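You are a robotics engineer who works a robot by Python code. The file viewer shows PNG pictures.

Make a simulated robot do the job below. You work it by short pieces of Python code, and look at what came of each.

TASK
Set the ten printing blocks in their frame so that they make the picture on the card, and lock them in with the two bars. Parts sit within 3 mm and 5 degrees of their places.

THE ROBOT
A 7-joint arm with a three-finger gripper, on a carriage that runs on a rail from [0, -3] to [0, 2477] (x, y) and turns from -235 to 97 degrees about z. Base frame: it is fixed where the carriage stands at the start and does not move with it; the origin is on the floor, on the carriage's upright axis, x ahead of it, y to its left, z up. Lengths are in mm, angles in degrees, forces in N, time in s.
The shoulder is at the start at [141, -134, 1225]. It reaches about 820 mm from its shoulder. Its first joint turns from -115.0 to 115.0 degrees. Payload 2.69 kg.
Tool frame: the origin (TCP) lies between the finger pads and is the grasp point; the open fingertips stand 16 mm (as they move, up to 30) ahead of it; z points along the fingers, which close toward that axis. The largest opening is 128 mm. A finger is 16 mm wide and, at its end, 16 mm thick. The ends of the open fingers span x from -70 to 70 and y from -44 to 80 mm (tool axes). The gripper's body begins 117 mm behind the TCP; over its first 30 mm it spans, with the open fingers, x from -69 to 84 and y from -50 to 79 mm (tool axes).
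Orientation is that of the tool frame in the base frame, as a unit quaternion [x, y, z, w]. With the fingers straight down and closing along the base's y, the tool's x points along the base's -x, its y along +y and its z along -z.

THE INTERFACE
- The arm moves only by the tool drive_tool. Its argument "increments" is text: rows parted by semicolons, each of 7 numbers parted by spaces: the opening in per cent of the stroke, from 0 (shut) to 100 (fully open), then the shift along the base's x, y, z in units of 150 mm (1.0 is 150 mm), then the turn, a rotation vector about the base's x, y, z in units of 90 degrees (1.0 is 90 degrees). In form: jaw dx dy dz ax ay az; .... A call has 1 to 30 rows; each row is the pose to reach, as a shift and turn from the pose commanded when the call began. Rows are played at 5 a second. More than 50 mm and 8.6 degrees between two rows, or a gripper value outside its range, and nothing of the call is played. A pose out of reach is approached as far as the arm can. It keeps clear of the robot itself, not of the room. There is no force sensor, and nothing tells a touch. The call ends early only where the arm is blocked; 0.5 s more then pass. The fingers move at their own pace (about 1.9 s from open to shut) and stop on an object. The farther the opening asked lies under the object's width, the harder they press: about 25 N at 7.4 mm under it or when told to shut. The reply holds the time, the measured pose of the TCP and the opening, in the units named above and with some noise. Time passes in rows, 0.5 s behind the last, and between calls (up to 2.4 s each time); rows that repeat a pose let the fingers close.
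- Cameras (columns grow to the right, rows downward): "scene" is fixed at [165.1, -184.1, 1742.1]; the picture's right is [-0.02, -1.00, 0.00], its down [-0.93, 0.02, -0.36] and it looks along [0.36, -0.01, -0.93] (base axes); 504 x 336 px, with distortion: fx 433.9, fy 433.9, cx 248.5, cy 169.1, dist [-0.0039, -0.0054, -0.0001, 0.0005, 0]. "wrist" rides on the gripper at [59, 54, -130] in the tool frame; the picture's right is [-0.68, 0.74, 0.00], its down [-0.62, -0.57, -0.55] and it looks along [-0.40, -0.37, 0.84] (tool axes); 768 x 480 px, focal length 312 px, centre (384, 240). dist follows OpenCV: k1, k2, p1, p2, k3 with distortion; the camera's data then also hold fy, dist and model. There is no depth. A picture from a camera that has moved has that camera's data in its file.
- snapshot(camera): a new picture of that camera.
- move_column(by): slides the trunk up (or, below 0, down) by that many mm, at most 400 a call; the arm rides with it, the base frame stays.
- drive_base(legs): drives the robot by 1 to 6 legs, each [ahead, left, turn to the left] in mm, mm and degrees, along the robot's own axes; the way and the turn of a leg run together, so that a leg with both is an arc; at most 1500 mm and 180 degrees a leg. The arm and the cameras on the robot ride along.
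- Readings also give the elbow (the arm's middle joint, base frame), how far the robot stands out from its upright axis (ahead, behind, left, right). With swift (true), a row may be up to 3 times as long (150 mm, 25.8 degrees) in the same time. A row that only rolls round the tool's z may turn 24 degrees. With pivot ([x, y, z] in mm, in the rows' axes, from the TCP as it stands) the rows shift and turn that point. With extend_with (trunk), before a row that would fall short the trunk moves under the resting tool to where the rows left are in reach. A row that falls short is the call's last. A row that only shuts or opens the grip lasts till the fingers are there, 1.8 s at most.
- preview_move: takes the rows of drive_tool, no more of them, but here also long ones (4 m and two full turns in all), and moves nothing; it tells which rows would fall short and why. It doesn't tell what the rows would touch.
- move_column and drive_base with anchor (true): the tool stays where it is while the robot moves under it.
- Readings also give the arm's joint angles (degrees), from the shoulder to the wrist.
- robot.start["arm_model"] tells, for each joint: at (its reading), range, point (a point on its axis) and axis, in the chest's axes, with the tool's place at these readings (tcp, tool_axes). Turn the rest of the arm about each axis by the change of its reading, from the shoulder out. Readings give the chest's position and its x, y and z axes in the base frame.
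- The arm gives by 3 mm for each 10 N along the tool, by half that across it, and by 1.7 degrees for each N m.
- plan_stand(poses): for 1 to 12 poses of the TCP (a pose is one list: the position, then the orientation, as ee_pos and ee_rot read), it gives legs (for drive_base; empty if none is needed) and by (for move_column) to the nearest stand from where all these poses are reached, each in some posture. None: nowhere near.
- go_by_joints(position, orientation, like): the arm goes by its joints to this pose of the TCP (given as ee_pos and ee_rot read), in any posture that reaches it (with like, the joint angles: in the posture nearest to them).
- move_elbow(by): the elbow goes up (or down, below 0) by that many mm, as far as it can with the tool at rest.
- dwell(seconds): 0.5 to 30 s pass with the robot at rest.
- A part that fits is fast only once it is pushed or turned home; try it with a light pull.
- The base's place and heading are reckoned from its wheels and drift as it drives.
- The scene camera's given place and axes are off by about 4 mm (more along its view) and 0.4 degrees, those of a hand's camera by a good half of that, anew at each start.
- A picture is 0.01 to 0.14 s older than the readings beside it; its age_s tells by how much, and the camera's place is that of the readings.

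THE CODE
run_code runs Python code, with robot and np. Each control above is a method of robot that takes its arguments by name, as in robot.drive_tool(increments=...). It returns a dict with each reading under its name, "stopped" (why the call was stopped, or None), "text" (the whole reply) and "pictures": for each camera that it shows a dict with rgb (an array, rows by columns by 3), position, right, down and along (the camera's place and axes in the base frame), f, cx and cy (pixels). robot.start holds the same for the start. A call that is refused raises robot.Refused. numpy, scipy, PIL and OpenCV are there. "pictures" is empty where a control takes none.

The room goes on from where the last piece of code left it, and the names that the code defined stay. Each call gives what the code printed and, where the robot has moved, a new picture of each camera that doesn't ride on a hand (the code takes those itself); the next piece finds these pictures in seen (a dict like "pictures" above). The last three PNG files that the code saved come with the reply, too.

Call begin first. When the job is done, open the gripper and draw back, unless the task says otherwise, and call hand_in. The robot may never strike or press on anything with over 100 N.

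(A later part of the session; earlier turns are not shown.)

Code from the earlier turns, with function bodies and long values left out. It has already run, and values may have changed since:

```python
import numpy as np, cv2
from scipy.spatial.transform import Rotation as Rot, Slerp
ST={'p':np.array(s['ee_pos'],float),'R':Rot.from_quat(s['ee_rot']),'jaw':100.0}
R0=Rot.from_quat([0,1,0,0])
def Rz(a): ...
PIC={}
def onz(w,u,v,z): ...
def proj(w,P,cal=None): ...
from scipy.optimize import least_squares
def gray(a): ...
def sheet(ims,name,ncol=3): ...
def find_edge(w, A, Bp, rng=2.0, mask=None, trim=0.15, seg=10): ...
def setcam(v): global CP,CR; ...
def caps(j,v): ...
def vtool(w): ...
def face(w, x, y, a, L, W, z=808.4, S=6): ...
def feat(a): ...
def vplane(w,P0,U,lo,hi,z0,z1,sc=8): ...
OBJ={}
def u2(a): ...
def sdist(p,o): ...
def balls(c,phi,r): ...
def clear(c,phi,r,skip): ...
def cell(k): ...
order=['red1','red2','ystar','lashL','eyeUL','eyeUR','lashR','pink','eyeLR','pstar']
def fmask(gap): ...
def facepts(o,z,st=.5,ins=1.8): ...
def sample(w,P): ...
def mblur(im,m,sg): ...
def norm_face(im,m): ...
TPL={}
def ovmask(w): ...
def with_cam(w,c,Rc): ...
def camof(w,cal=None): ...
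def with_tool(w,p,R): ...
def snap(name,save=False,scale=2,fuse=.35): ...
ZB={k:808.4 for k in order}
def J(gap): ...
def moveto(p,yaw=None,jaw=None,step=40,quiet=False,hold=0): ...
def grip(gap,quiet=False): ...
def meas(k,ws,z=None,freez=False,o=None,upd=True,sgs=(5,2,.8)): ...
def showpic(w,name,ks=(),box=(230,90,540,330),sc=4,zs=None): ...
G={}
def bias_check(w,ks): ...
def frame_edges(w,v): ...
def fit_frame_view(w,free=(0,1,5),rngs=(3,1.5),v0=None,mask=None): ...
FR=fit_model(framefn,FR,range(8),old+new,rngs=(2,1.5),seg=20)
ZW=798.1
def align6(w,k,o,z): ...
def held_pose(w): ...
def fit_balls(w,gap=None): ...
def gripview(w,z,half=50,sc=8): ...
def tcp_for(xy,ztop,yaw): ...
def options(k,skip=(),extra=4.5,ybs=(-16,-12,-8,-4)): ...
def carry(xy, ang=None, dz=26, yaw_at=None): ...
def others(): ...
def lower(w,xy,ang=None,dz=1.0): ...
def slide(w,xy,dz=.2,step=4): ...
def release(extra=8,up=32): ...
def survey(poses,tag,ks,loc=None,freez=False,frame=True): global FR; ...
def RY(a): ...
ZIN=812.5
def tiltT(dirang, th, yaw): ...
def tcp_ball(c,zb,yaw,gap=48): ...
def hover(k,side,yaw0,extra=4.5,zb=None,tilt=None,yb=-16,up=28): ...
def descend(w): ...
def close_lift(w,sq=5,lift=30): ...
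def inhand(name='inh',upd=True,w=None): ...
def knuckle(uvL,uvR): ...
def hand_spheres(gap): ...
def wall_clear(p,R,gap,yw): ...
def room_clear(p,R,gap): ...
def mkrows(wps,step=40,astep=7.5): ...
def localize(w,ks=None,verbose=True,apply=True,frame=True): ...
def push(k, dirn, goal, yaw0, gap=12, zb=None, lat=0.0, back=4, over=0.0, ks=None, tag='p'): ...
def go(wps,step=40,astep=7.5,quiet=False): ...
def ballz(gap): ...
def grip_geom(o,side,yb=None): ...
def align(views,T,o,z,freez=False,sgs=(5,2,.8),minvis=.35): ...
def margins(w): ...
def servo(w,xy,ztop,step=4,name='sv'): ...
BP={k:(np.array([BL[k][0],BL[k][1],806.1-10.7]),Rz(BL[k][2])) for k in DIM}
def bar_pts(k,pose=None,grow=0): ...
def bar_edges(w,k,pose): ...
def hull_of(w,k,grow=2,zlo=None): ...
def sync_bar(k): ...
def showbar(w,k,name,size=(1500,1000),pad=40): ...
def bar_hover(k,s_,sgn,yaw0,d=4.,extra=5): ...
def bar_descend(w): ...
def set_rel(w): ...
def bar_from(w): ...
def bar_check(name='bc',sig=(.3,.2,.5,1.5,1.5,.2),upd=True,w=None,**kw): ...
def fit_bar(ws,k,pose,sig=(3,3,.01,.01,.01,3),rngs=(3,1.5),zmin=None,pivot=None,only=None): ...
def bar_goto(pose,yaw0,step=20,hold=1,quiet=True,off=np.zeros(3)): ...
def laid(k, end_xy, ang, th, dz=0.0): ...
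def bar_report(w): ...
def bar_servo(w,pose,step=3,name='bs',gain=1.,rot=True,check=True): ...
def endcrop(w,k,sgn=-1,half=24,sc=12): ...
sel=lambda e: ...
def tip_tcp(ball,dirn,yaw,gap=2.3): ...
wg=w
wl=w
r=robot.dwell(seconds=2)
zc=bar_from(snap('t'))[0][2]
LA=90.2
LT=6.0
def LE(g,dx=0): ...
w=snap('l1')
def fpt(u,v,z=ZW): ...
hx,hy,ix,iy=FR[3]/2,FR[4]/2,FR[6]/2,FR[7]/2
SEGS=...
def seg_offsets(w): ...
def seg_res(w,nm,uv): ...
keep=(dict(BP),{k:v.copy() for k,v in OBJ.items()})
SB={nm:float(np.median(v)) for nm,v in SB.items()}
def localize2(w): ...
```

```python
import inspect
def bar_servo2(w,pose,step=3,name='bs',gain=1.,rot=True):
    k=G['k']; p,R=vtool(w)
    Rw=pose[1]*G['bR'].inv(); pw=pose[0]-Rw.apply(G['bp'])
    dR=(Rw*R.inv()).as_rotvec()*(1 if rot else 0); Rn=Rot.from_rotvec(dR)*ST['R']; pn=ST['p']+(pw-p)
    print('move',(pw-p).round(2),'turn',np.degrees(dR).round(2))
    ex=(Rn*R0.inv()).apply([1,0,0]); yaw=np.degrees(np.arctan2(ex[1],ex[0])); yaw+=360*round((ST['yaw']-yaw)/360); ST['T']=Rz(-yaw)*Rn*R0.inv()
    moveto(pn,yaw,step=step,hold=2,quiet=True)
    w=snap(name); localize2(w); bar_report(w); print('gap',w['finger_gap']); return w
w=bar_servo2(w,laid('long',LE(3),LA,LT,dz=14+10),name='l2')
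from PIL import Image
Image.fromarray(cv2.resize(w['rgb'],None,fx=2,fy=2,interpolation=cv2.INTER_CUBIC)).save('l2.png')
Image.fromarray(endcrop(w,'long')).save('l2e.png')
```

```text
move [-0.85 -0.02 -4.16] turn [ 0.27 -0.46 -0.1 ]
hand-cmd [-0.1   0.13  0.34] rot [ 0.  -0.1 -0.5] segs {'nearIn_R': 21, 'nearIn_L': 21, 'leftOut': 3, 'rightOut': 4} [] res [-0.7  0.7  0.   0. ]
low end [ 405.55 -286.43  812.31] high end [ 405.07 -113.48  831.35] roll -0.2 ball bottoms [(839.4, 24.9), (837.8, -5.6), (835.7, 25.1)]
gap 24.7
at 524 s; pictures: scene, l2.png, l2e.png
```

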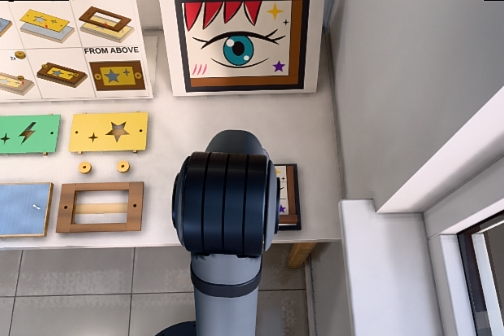

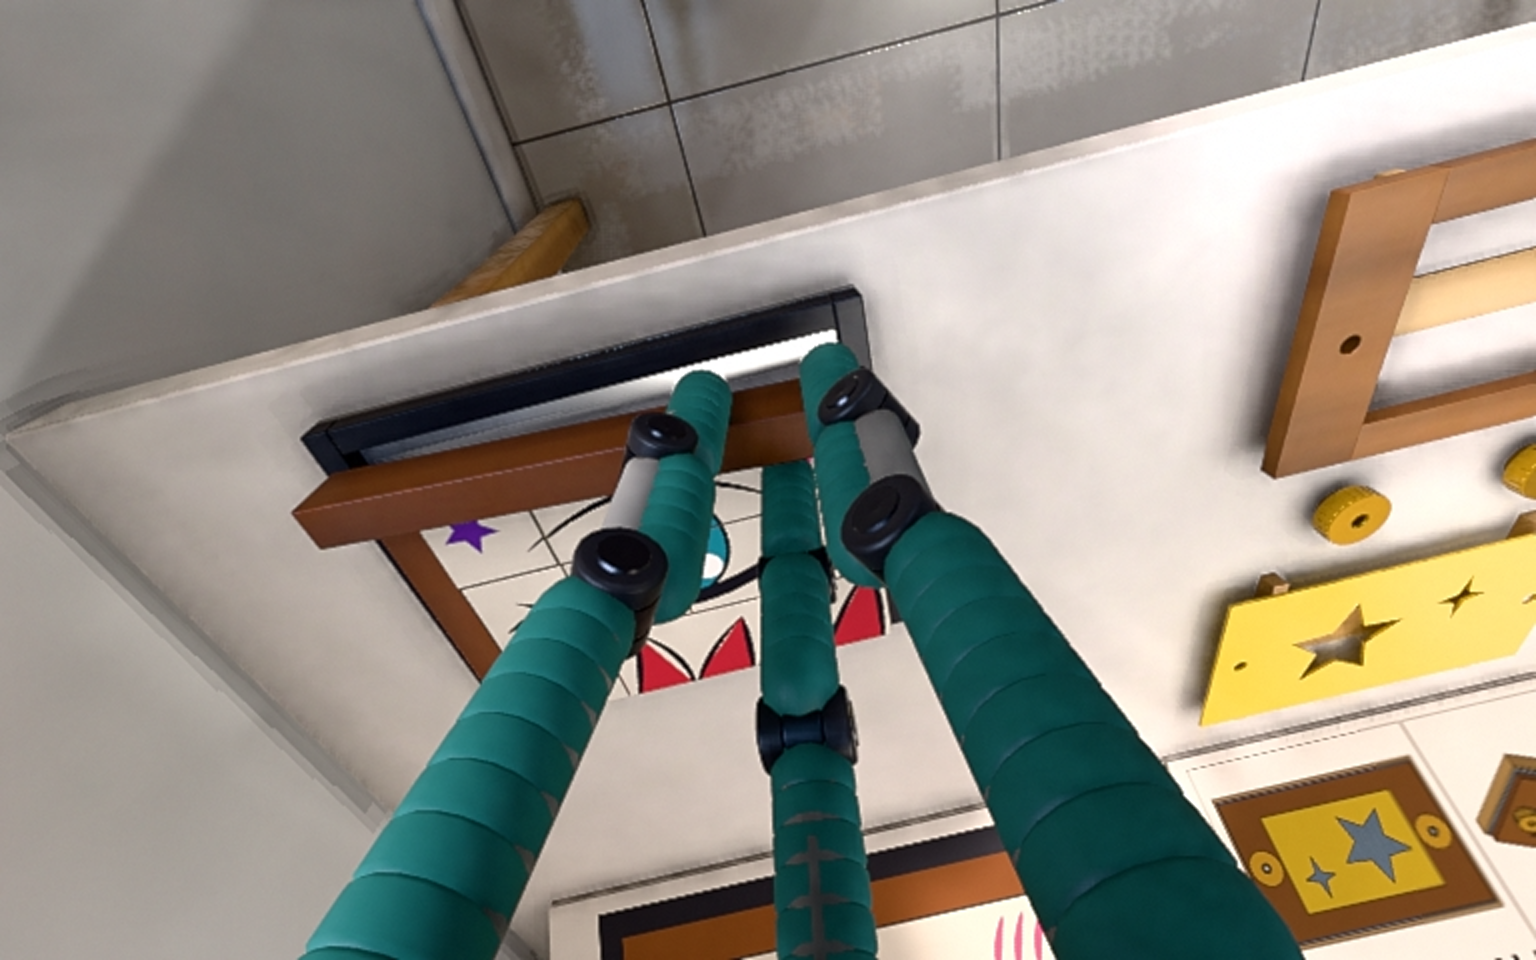

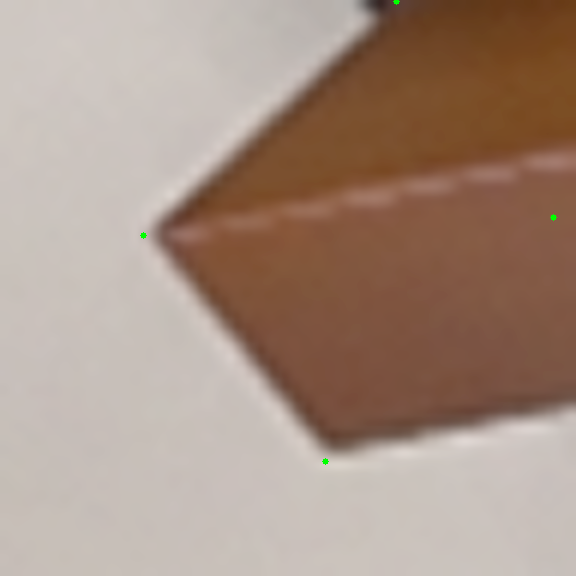

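```python
w=bar_servo2(w,laid('long',LE(3),LA,LT,dz=12),name='l3')
for i in range(2):
    w2=snap('l3b'); localize2(w2); bar_report(w2)
def view2(w,name):
    uv=proj(w,[400,-287,800]); u0,v0=np.round(uv).astype(int)-[50,45]
    im=cv2.resize(w['rgb'][v0:v0+90,u0:u0+120],None,fx=10,fy=10,interpolation=cv2.INTER_CUBIC); im=(255*(im/255.)**.6).astype(np.uint8)
    P_,Rb=bar_from(w)
    for q in bar_pts('long',(P_,Rb)): cv2.circle(im,tuple(np.round((proj(w,q)-[u0,v0]+.5)*10).astype(int).tolist()),3,(0,255,0),-1)
    Image.fromarray(im).save(name+'.png')
view2(w,'l3e')
Image.fromarray(cv2.resize(w['rgb'][100:380,100:520],None,fx=4,fy=4,interpolation=cv2.INTER_CUBIC)).save('l3.png')
```

```text
move [  0.95  -0.11 -12.18] turn [-0.28  0.22  0.07]
hand-cmd [ 0.4   0.11 -0.12] rot [ 0.2 -0.2 -0.4] segs {'nearIn_R': 22, 'nearIn_L': 11, 'leftOut': 3, 'rightOut': 4} [] res [-0.5  0.7  0.  -0. ]
low end [ 407.05 -286.93  800.64] high end [ 406.42 -113.85  818.48] roll -0.1 ball bottoms [(826.6, 23.5), (825.1, -7.0), (823.2, 23.6)]
gap 24.7
hand-cmd [ 0.39  0.1  -0.12] rot [ 0.2 -0.2 -0.5] segs {'nearIn_R': 22, 'nearIn_L': 11, 'leftOut': 3, 'rightOut': 4} [] res [-0.5  0.7  0.  -0. ]
low end [ 407.03 -286.93  800.63] high end [ 406.43 -113.85  818.48] roll -0.1 ball bottoms [(826.6, 23.5), (825.1, -7.0), (823.2, 23.6)]
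hand-cmd [ 0.39  0.11 -0.11] rot [ 0.2 -0.2 -0.4] segs {'nearIn_R': 22, 'nearIn_L': 11, 'leftOut': 3, 'rightOut': 4} [] res [-0.5  0.7  0.  -0. ]
low end [ 407.05 -286.93  800.64] high end [ 406.42 -113.84  818.48] roll -0.1 ball bottoms [(826.6, 23.5), (825.1, -7.0), (823.2, 23.6)]
at 526 s; pictures: scene, l3e.png, l3.png
```

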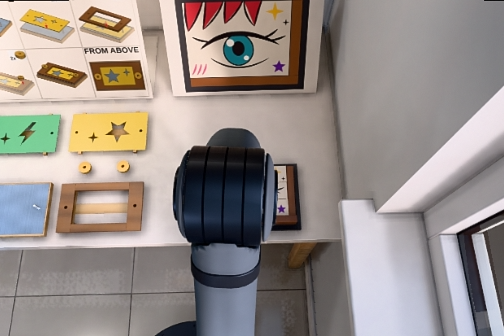

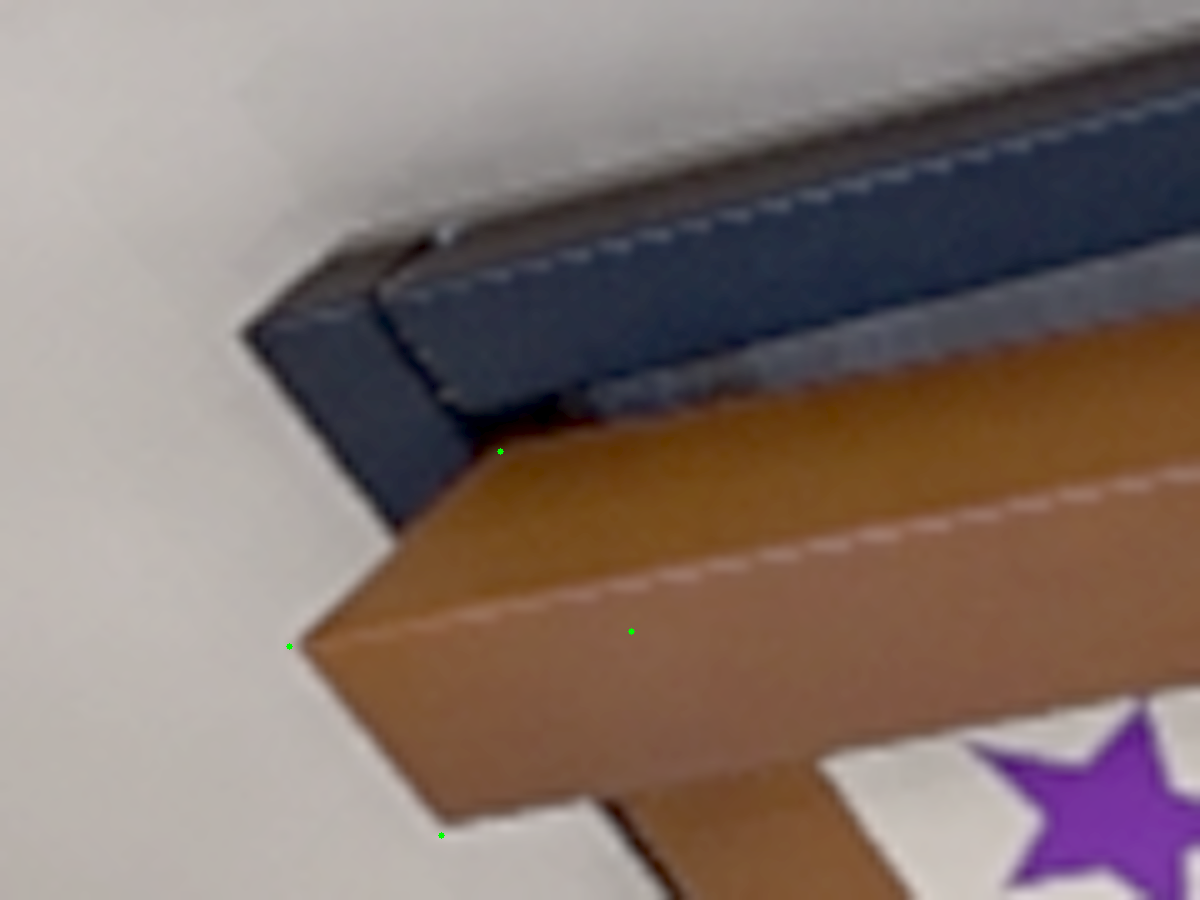

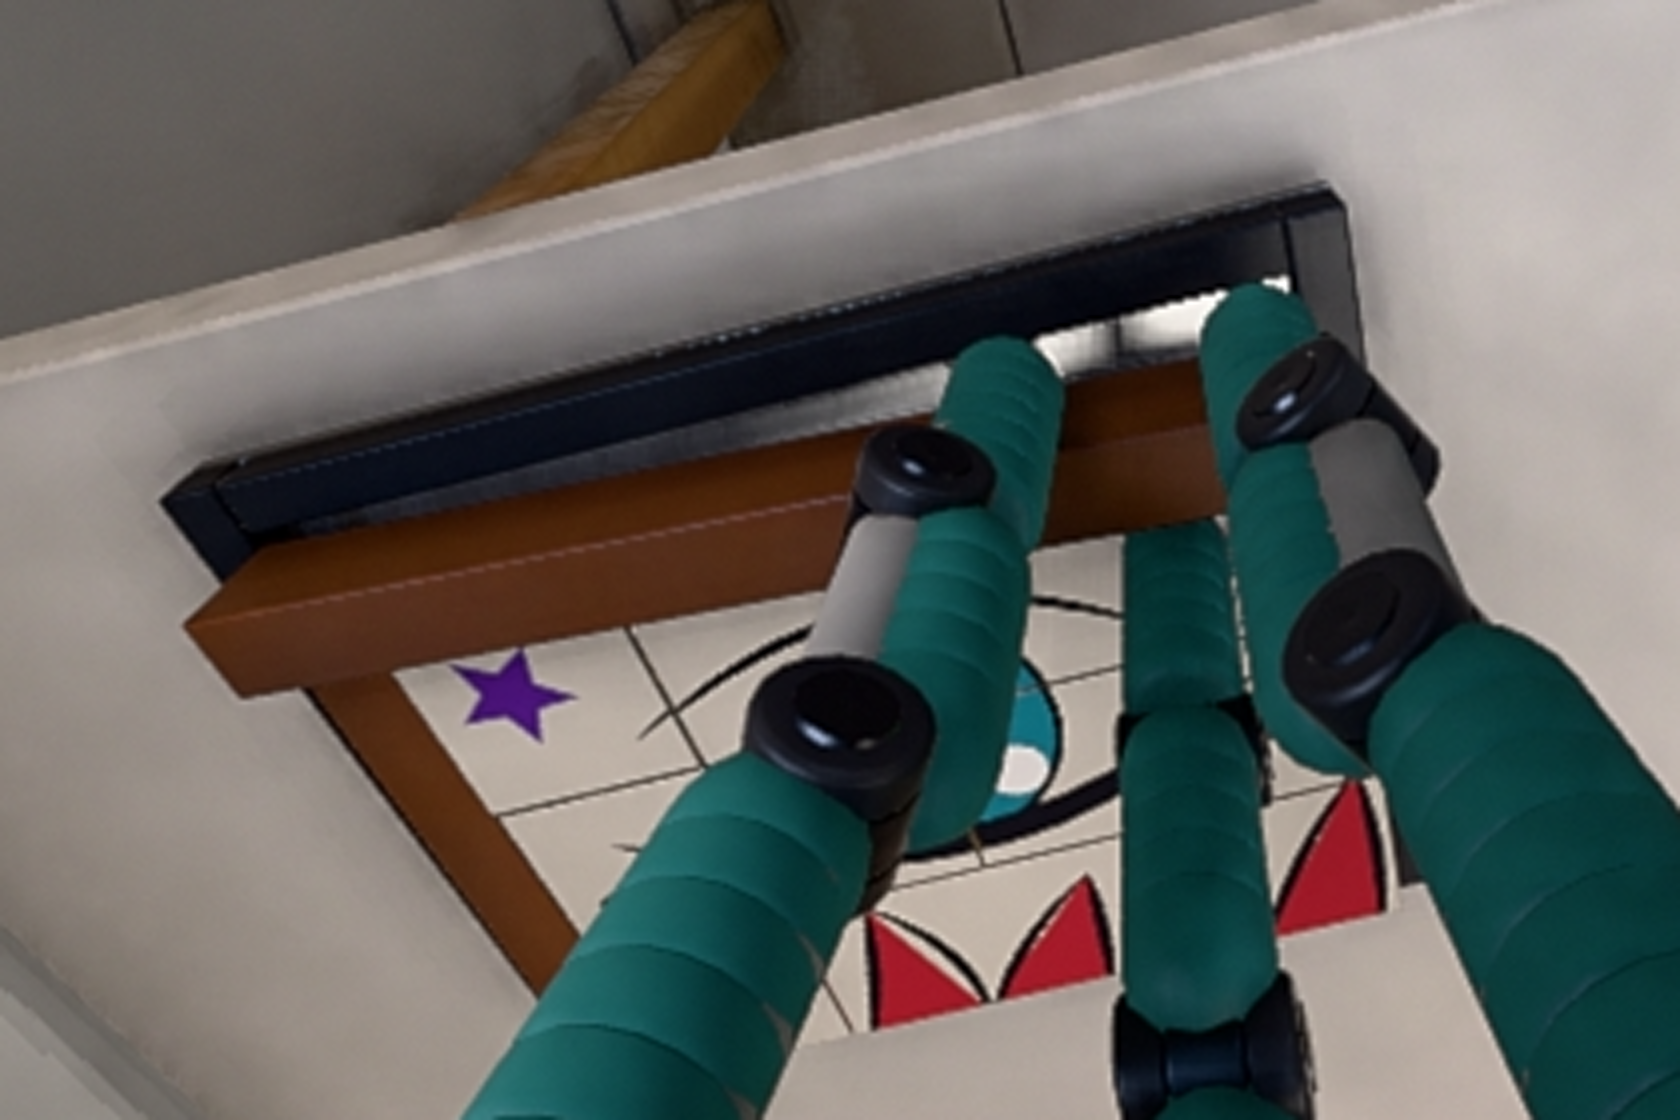

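```python
w=bar_servo2(w,laid('long',LE(3,0.15),LA,LT-.1,dz=5),name='l4')
view2(w,'l4e')
Image.fromarray(cv2.resize(w['rgb'][100:380,100:520],None,fx=4,fy=4,interpolation=cv2.INTER_CUBIC)).save('l4.png')
```

```text
move [-0.35  0.11 -6.79] turn [0.01 0.13 0.01]
hand-cmd [0.41 0.49 0.11] rot [-0.  -0.2  0.3] segs {'nearIn_R': 9, 'nearIn_L': 7, 'leftOut': 2, 'rightOut': 4} ['pstar'] res [ 0.4 -0.2 -0.   0.1  0.1 -0.3]
low end [ 406.95 -286.5   794.25] high end [ 406.05 -113.39  811.88] roll -0.1 ball bottoms [(820.1, 23.9), (818.5, -6.6), (816.7, 23.9)]
gap 24.7
at 527 s; pictures: scene, l4e.png, l4.png
```

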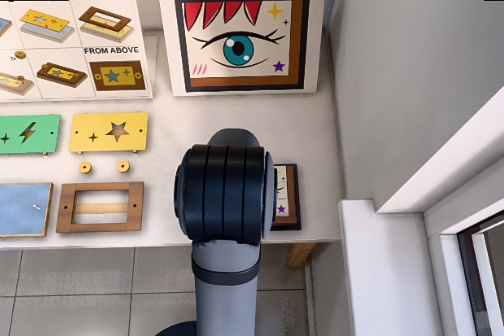

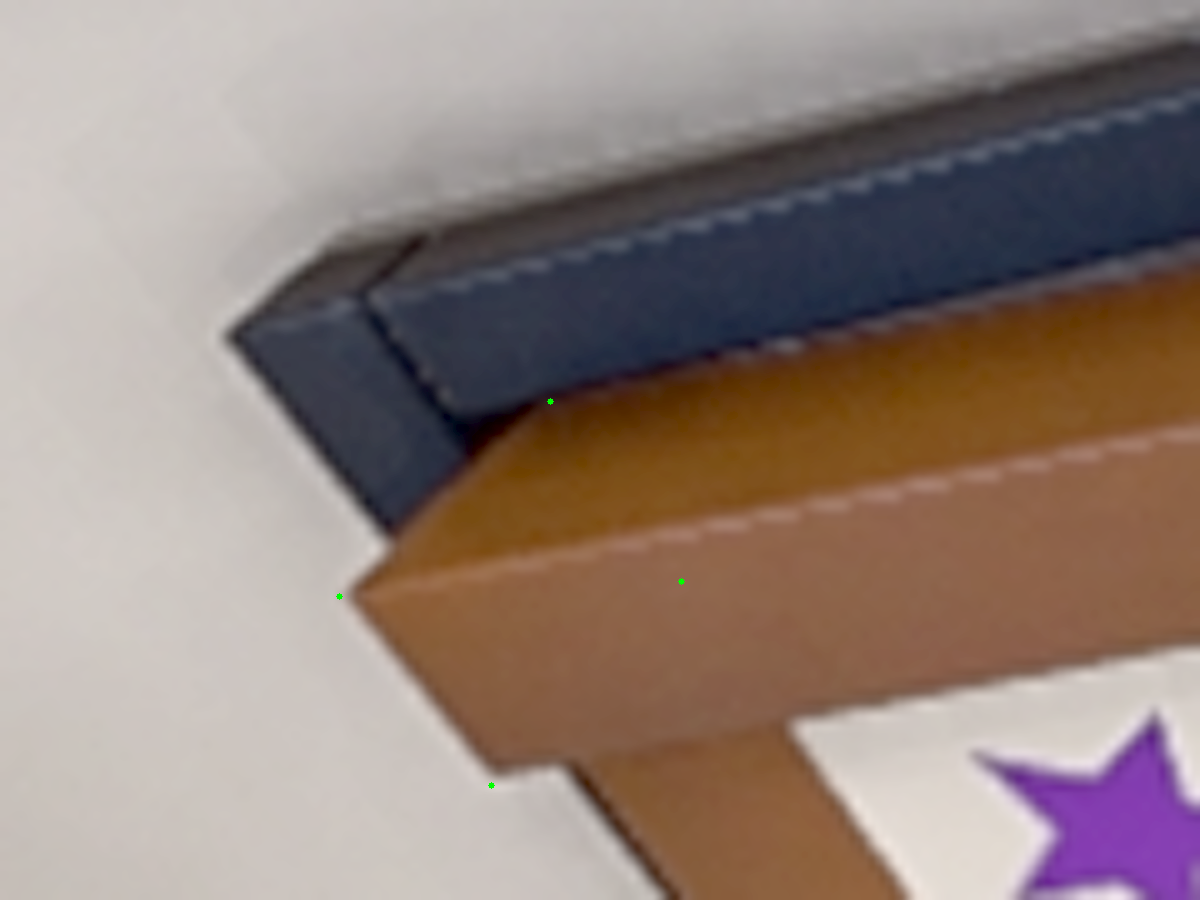

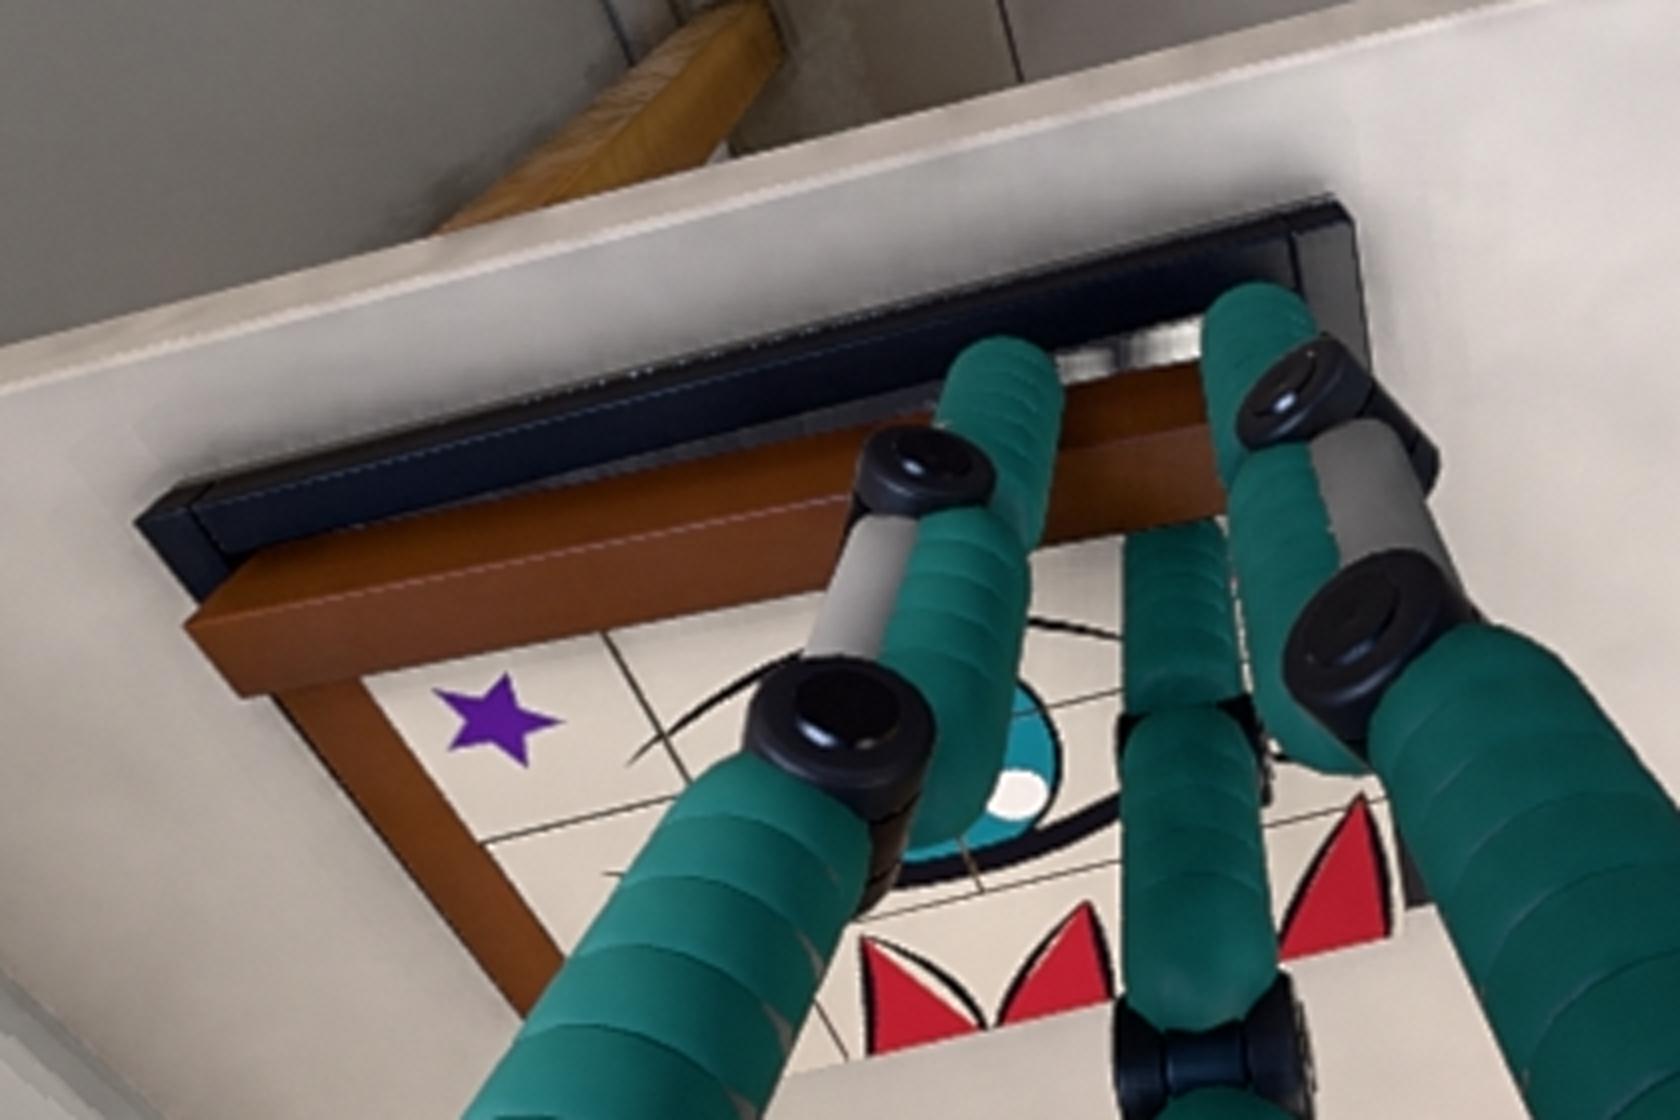

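```python
w=bar_servo2(w,laid('long',LE(2.1,0.15),LA,5.8,dz=0.8),name='l5')
view2(w,'l5e')
Image.fromarray(cv2.resize(w['rgb'][100:380,100:520],None,fx=4,fy=4,interpolation=cv2.INTER_CUBIC)).save('l5.png')
```

```text
move [-0.01 -1.18 -4.67] turn [-0.01  0.14 -0.09]
hand-cmd [0.42 0.35 0.29] rot [-0.1 -0.1 -0.1] segs {'nearIn_R': 0, 'nearIn_L': 5, 'leftOut': 2, 'rightOut': 4} ['pstar'] res [ 0.3  0.1  0.2  0.4 -0.6]
low end [ 406.85 -287.69  789.43] high end [ 406.06 -114.63  807.46] roll -0.1 ball bottoms [(815.6, 23.9), (814.0, -6.6), (812.1, 24.0)]
gap 24.7
at 528 s; pictures: scene, l5e.png, l5.png
```

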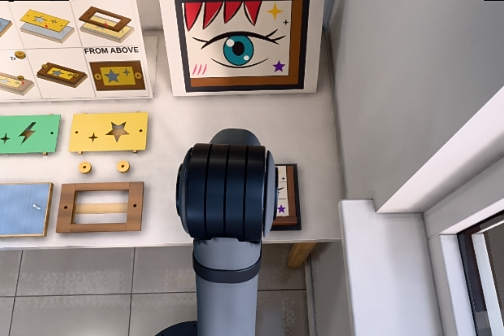

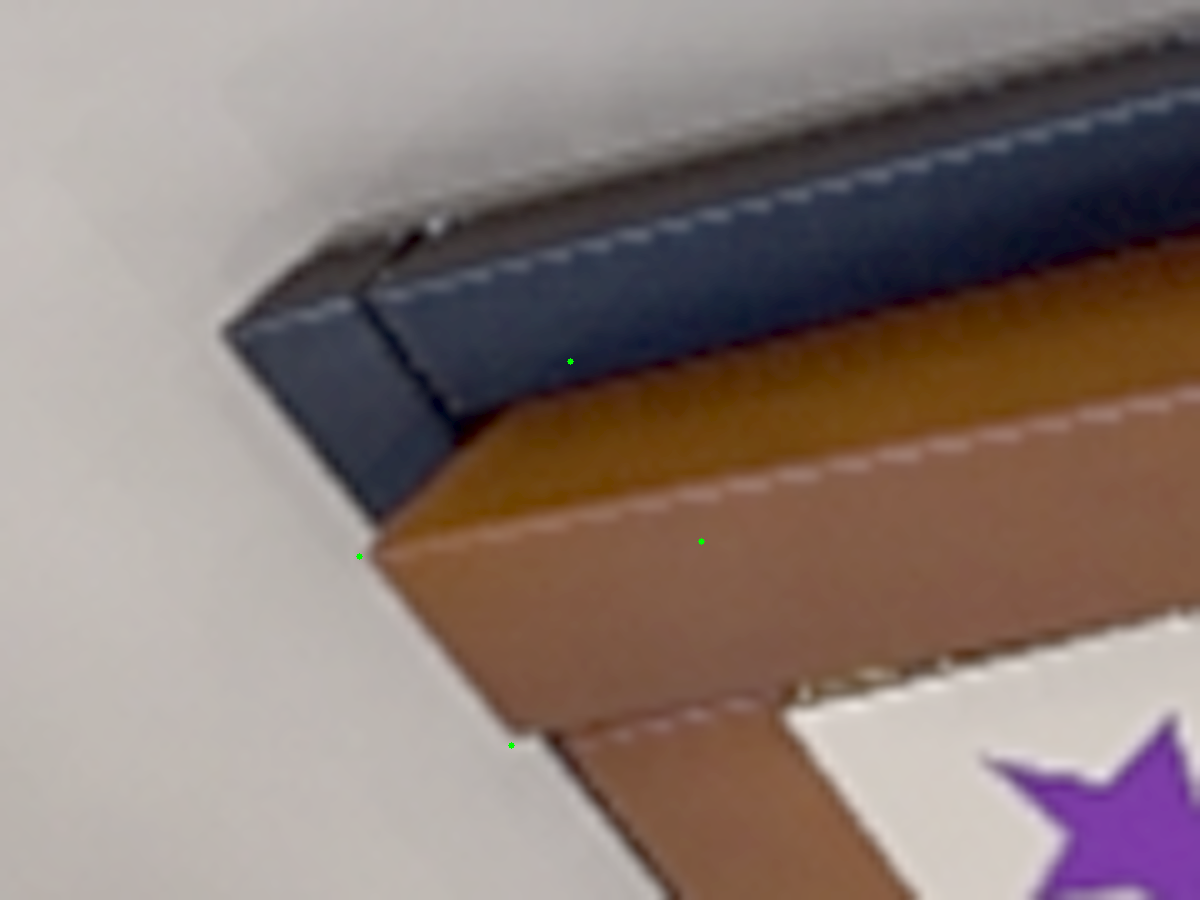

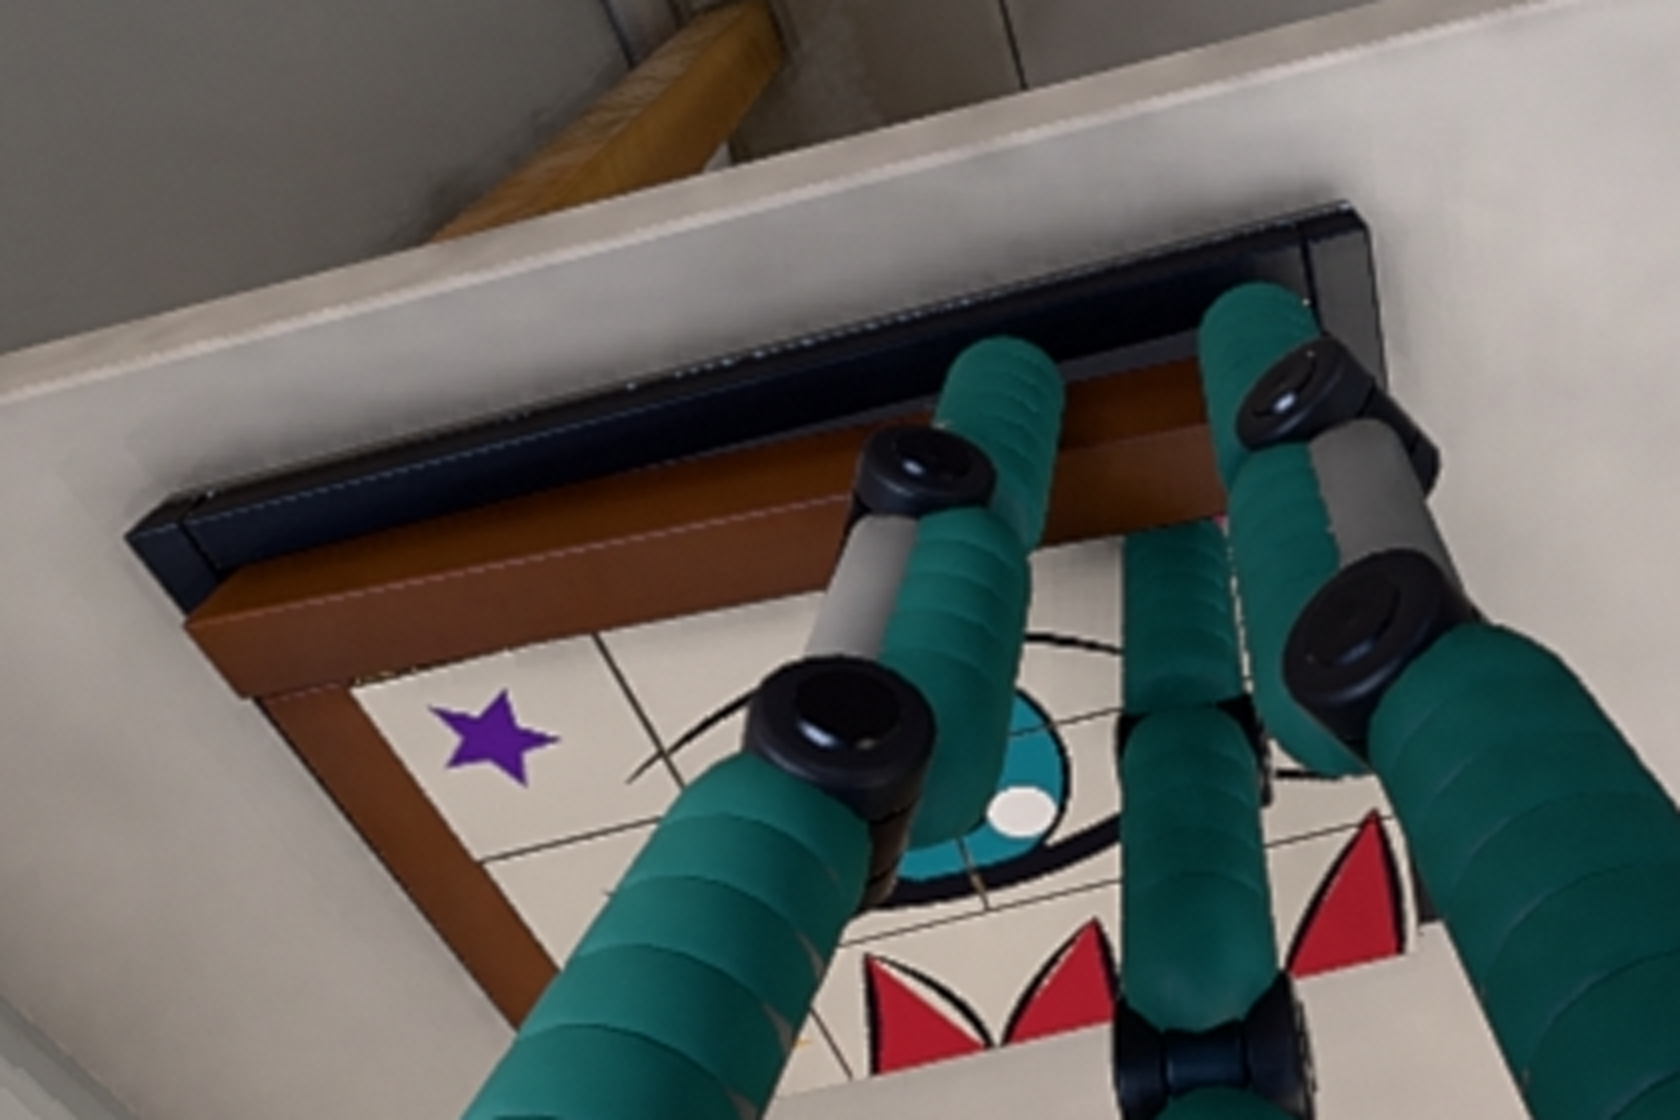

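```python
moveto(ST['p']+[-0.1,-0.65,-0.55],step=2,hold=2,quiet=True)
w=snap('l6'); localize2(w); bar_report(w)
view2(w,'l6e')
Image.fromarray(cv2.resize(w['rgb'][100:380,100:520],None,fx=4,fy=4,interpolation=cv2.INTER_CUBIC)).save('l6.png')
```

```text
hand-cmd [ 0.68  0.14 -0.53] rot [-0.  -0.1 -0. ] segs {'nearIn_R': 0, 'nearIn_L': 6, 'leftOut': 2, 'rightOut': 4} ['pstar'] res [ 0.1  0.1  0.1  0.1 -0.4]
low end [ 406.67 -288.7   788.43] high end [ 406.27 -115.59  806.01] roll -0.1 ball bottoms [(814.2, 23.7), (812.7, -6.8), (810.8, 23.9)]
at 528 s; pictures: scene, l6e.png, l6.png
```

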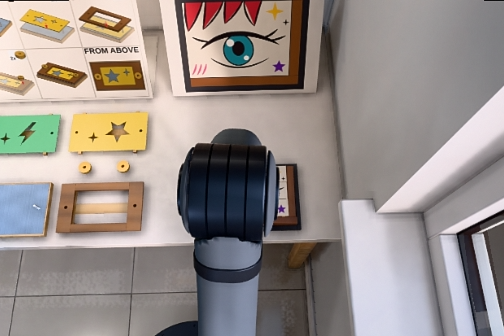

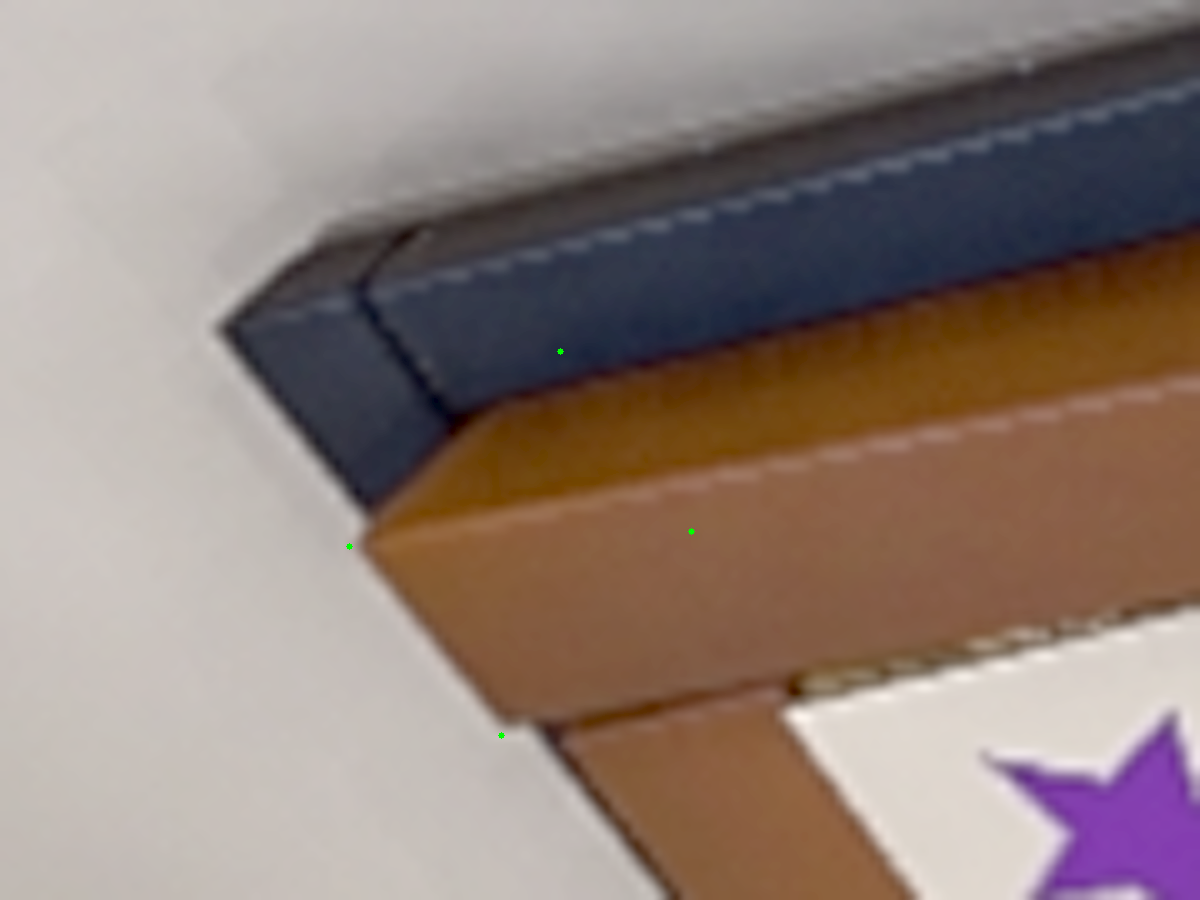

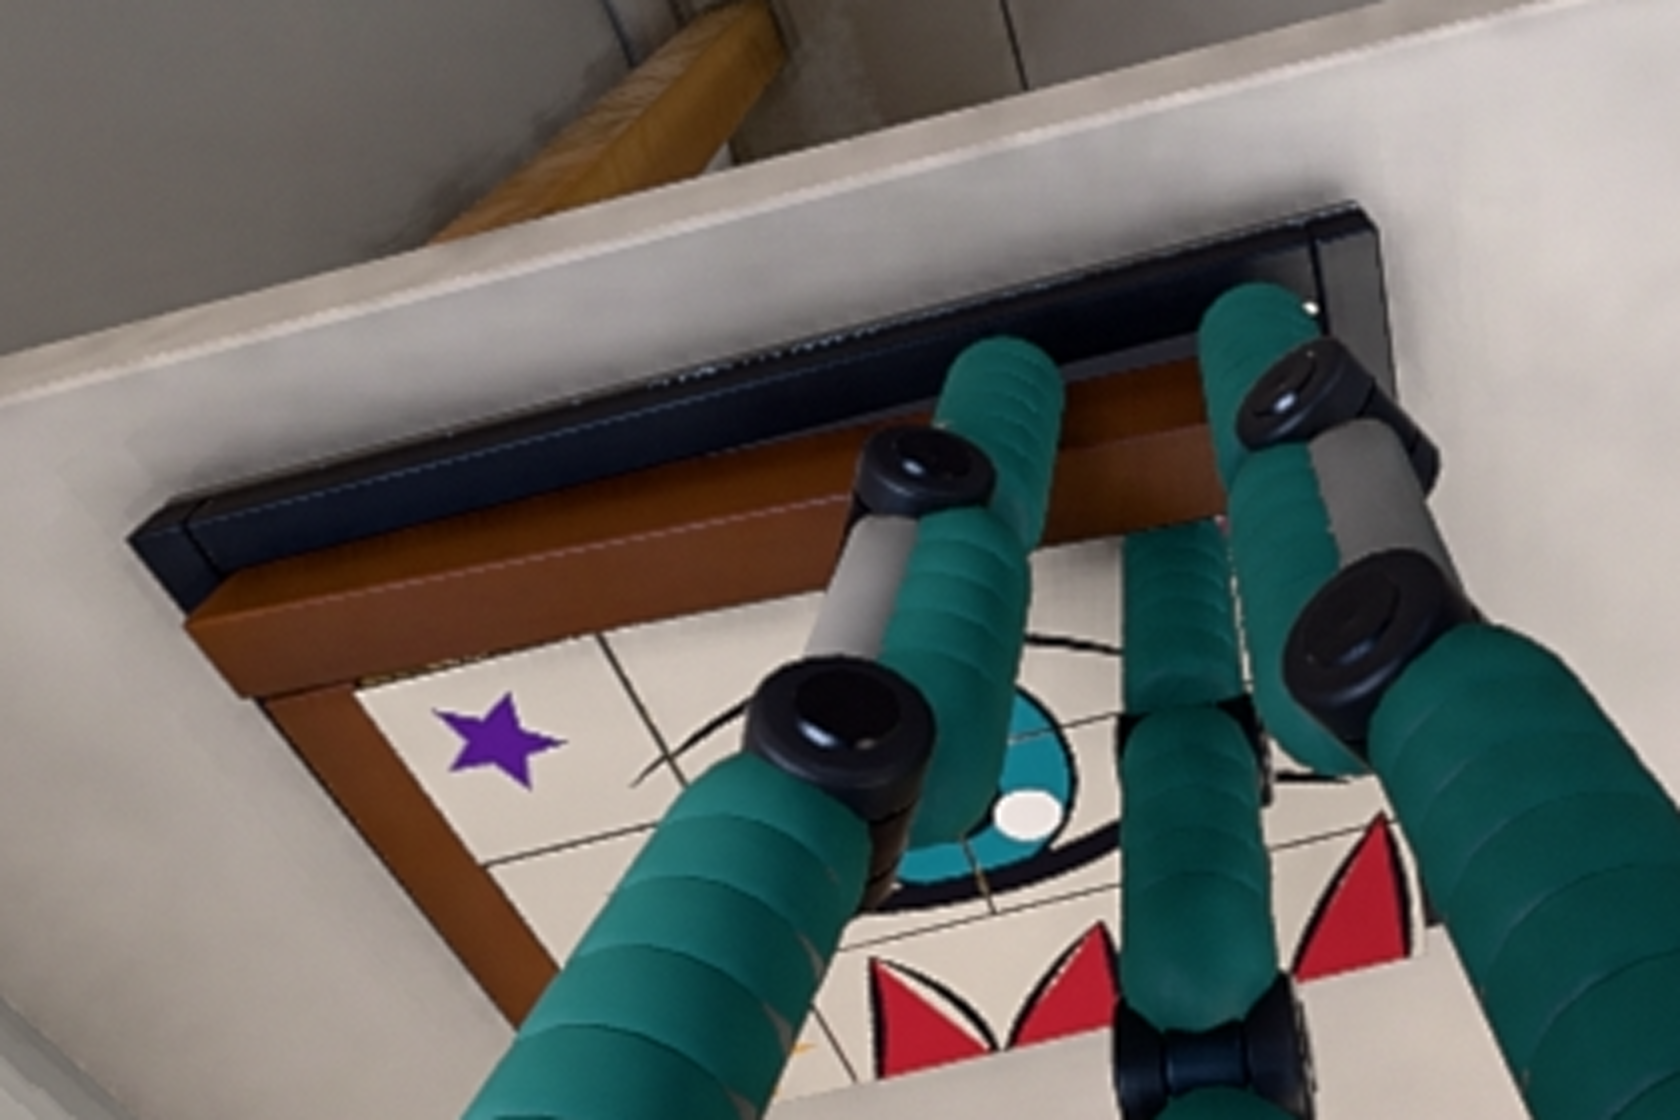

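```python
print([(g,round(float(ballz(g)),2)) for g in (20,25,28,32,36)])
moveto(ST['p']+[-0.2,0.15,0.5],step=2,hold=1,quiet=True)
w=snap('l7'); localize2(w); bar_report(w)
grip(G['gap']+7,quiet=True)
w=snap('l8'); print('gap',w['finger_gap'])
Image.fromarray(cv2.resize(w['rgb'][100:380,100:520],None,fx=4,fy=4,interpolation=cv2.INTER_CUBIC)).save('l8.png')
moveto(ST['p']+[0,0,20],step=7,hold=1,quiet=True)
w=snap('l9')
Image.fromarray(cv2.resize(w['rgb'][100:380,100:520],None,fx=4,fy=4,interpolation=cv2.INTER_CUBIC)).save('l9.png')
```

```text
[(20, 20.73), (25, 21.17), (28, 21.39), (32, 21.63), (36, 21.81)]
hand-cmd [ 0.02 -0.01  0.12] rot [-0.2 -0.  -0. ] segs {'nearIn_R': 0, 'nearIn_L': 6, 'leftOut': 2, 'rightOut': 4} ['pstar'] res [ 0.1  0.1  0.2  0.2 -0.5]
low end [ 406.28 -288.62  789.4 ] high end [ 405.36 -115.53  807.2 ] roll -0.2 ball bottoms [(815.4, 24.6), (813.8, -5.9), (811.9, 24.6)]
gap 32.5
at 531 s; pictures: scene, l8.png, l9.png
```

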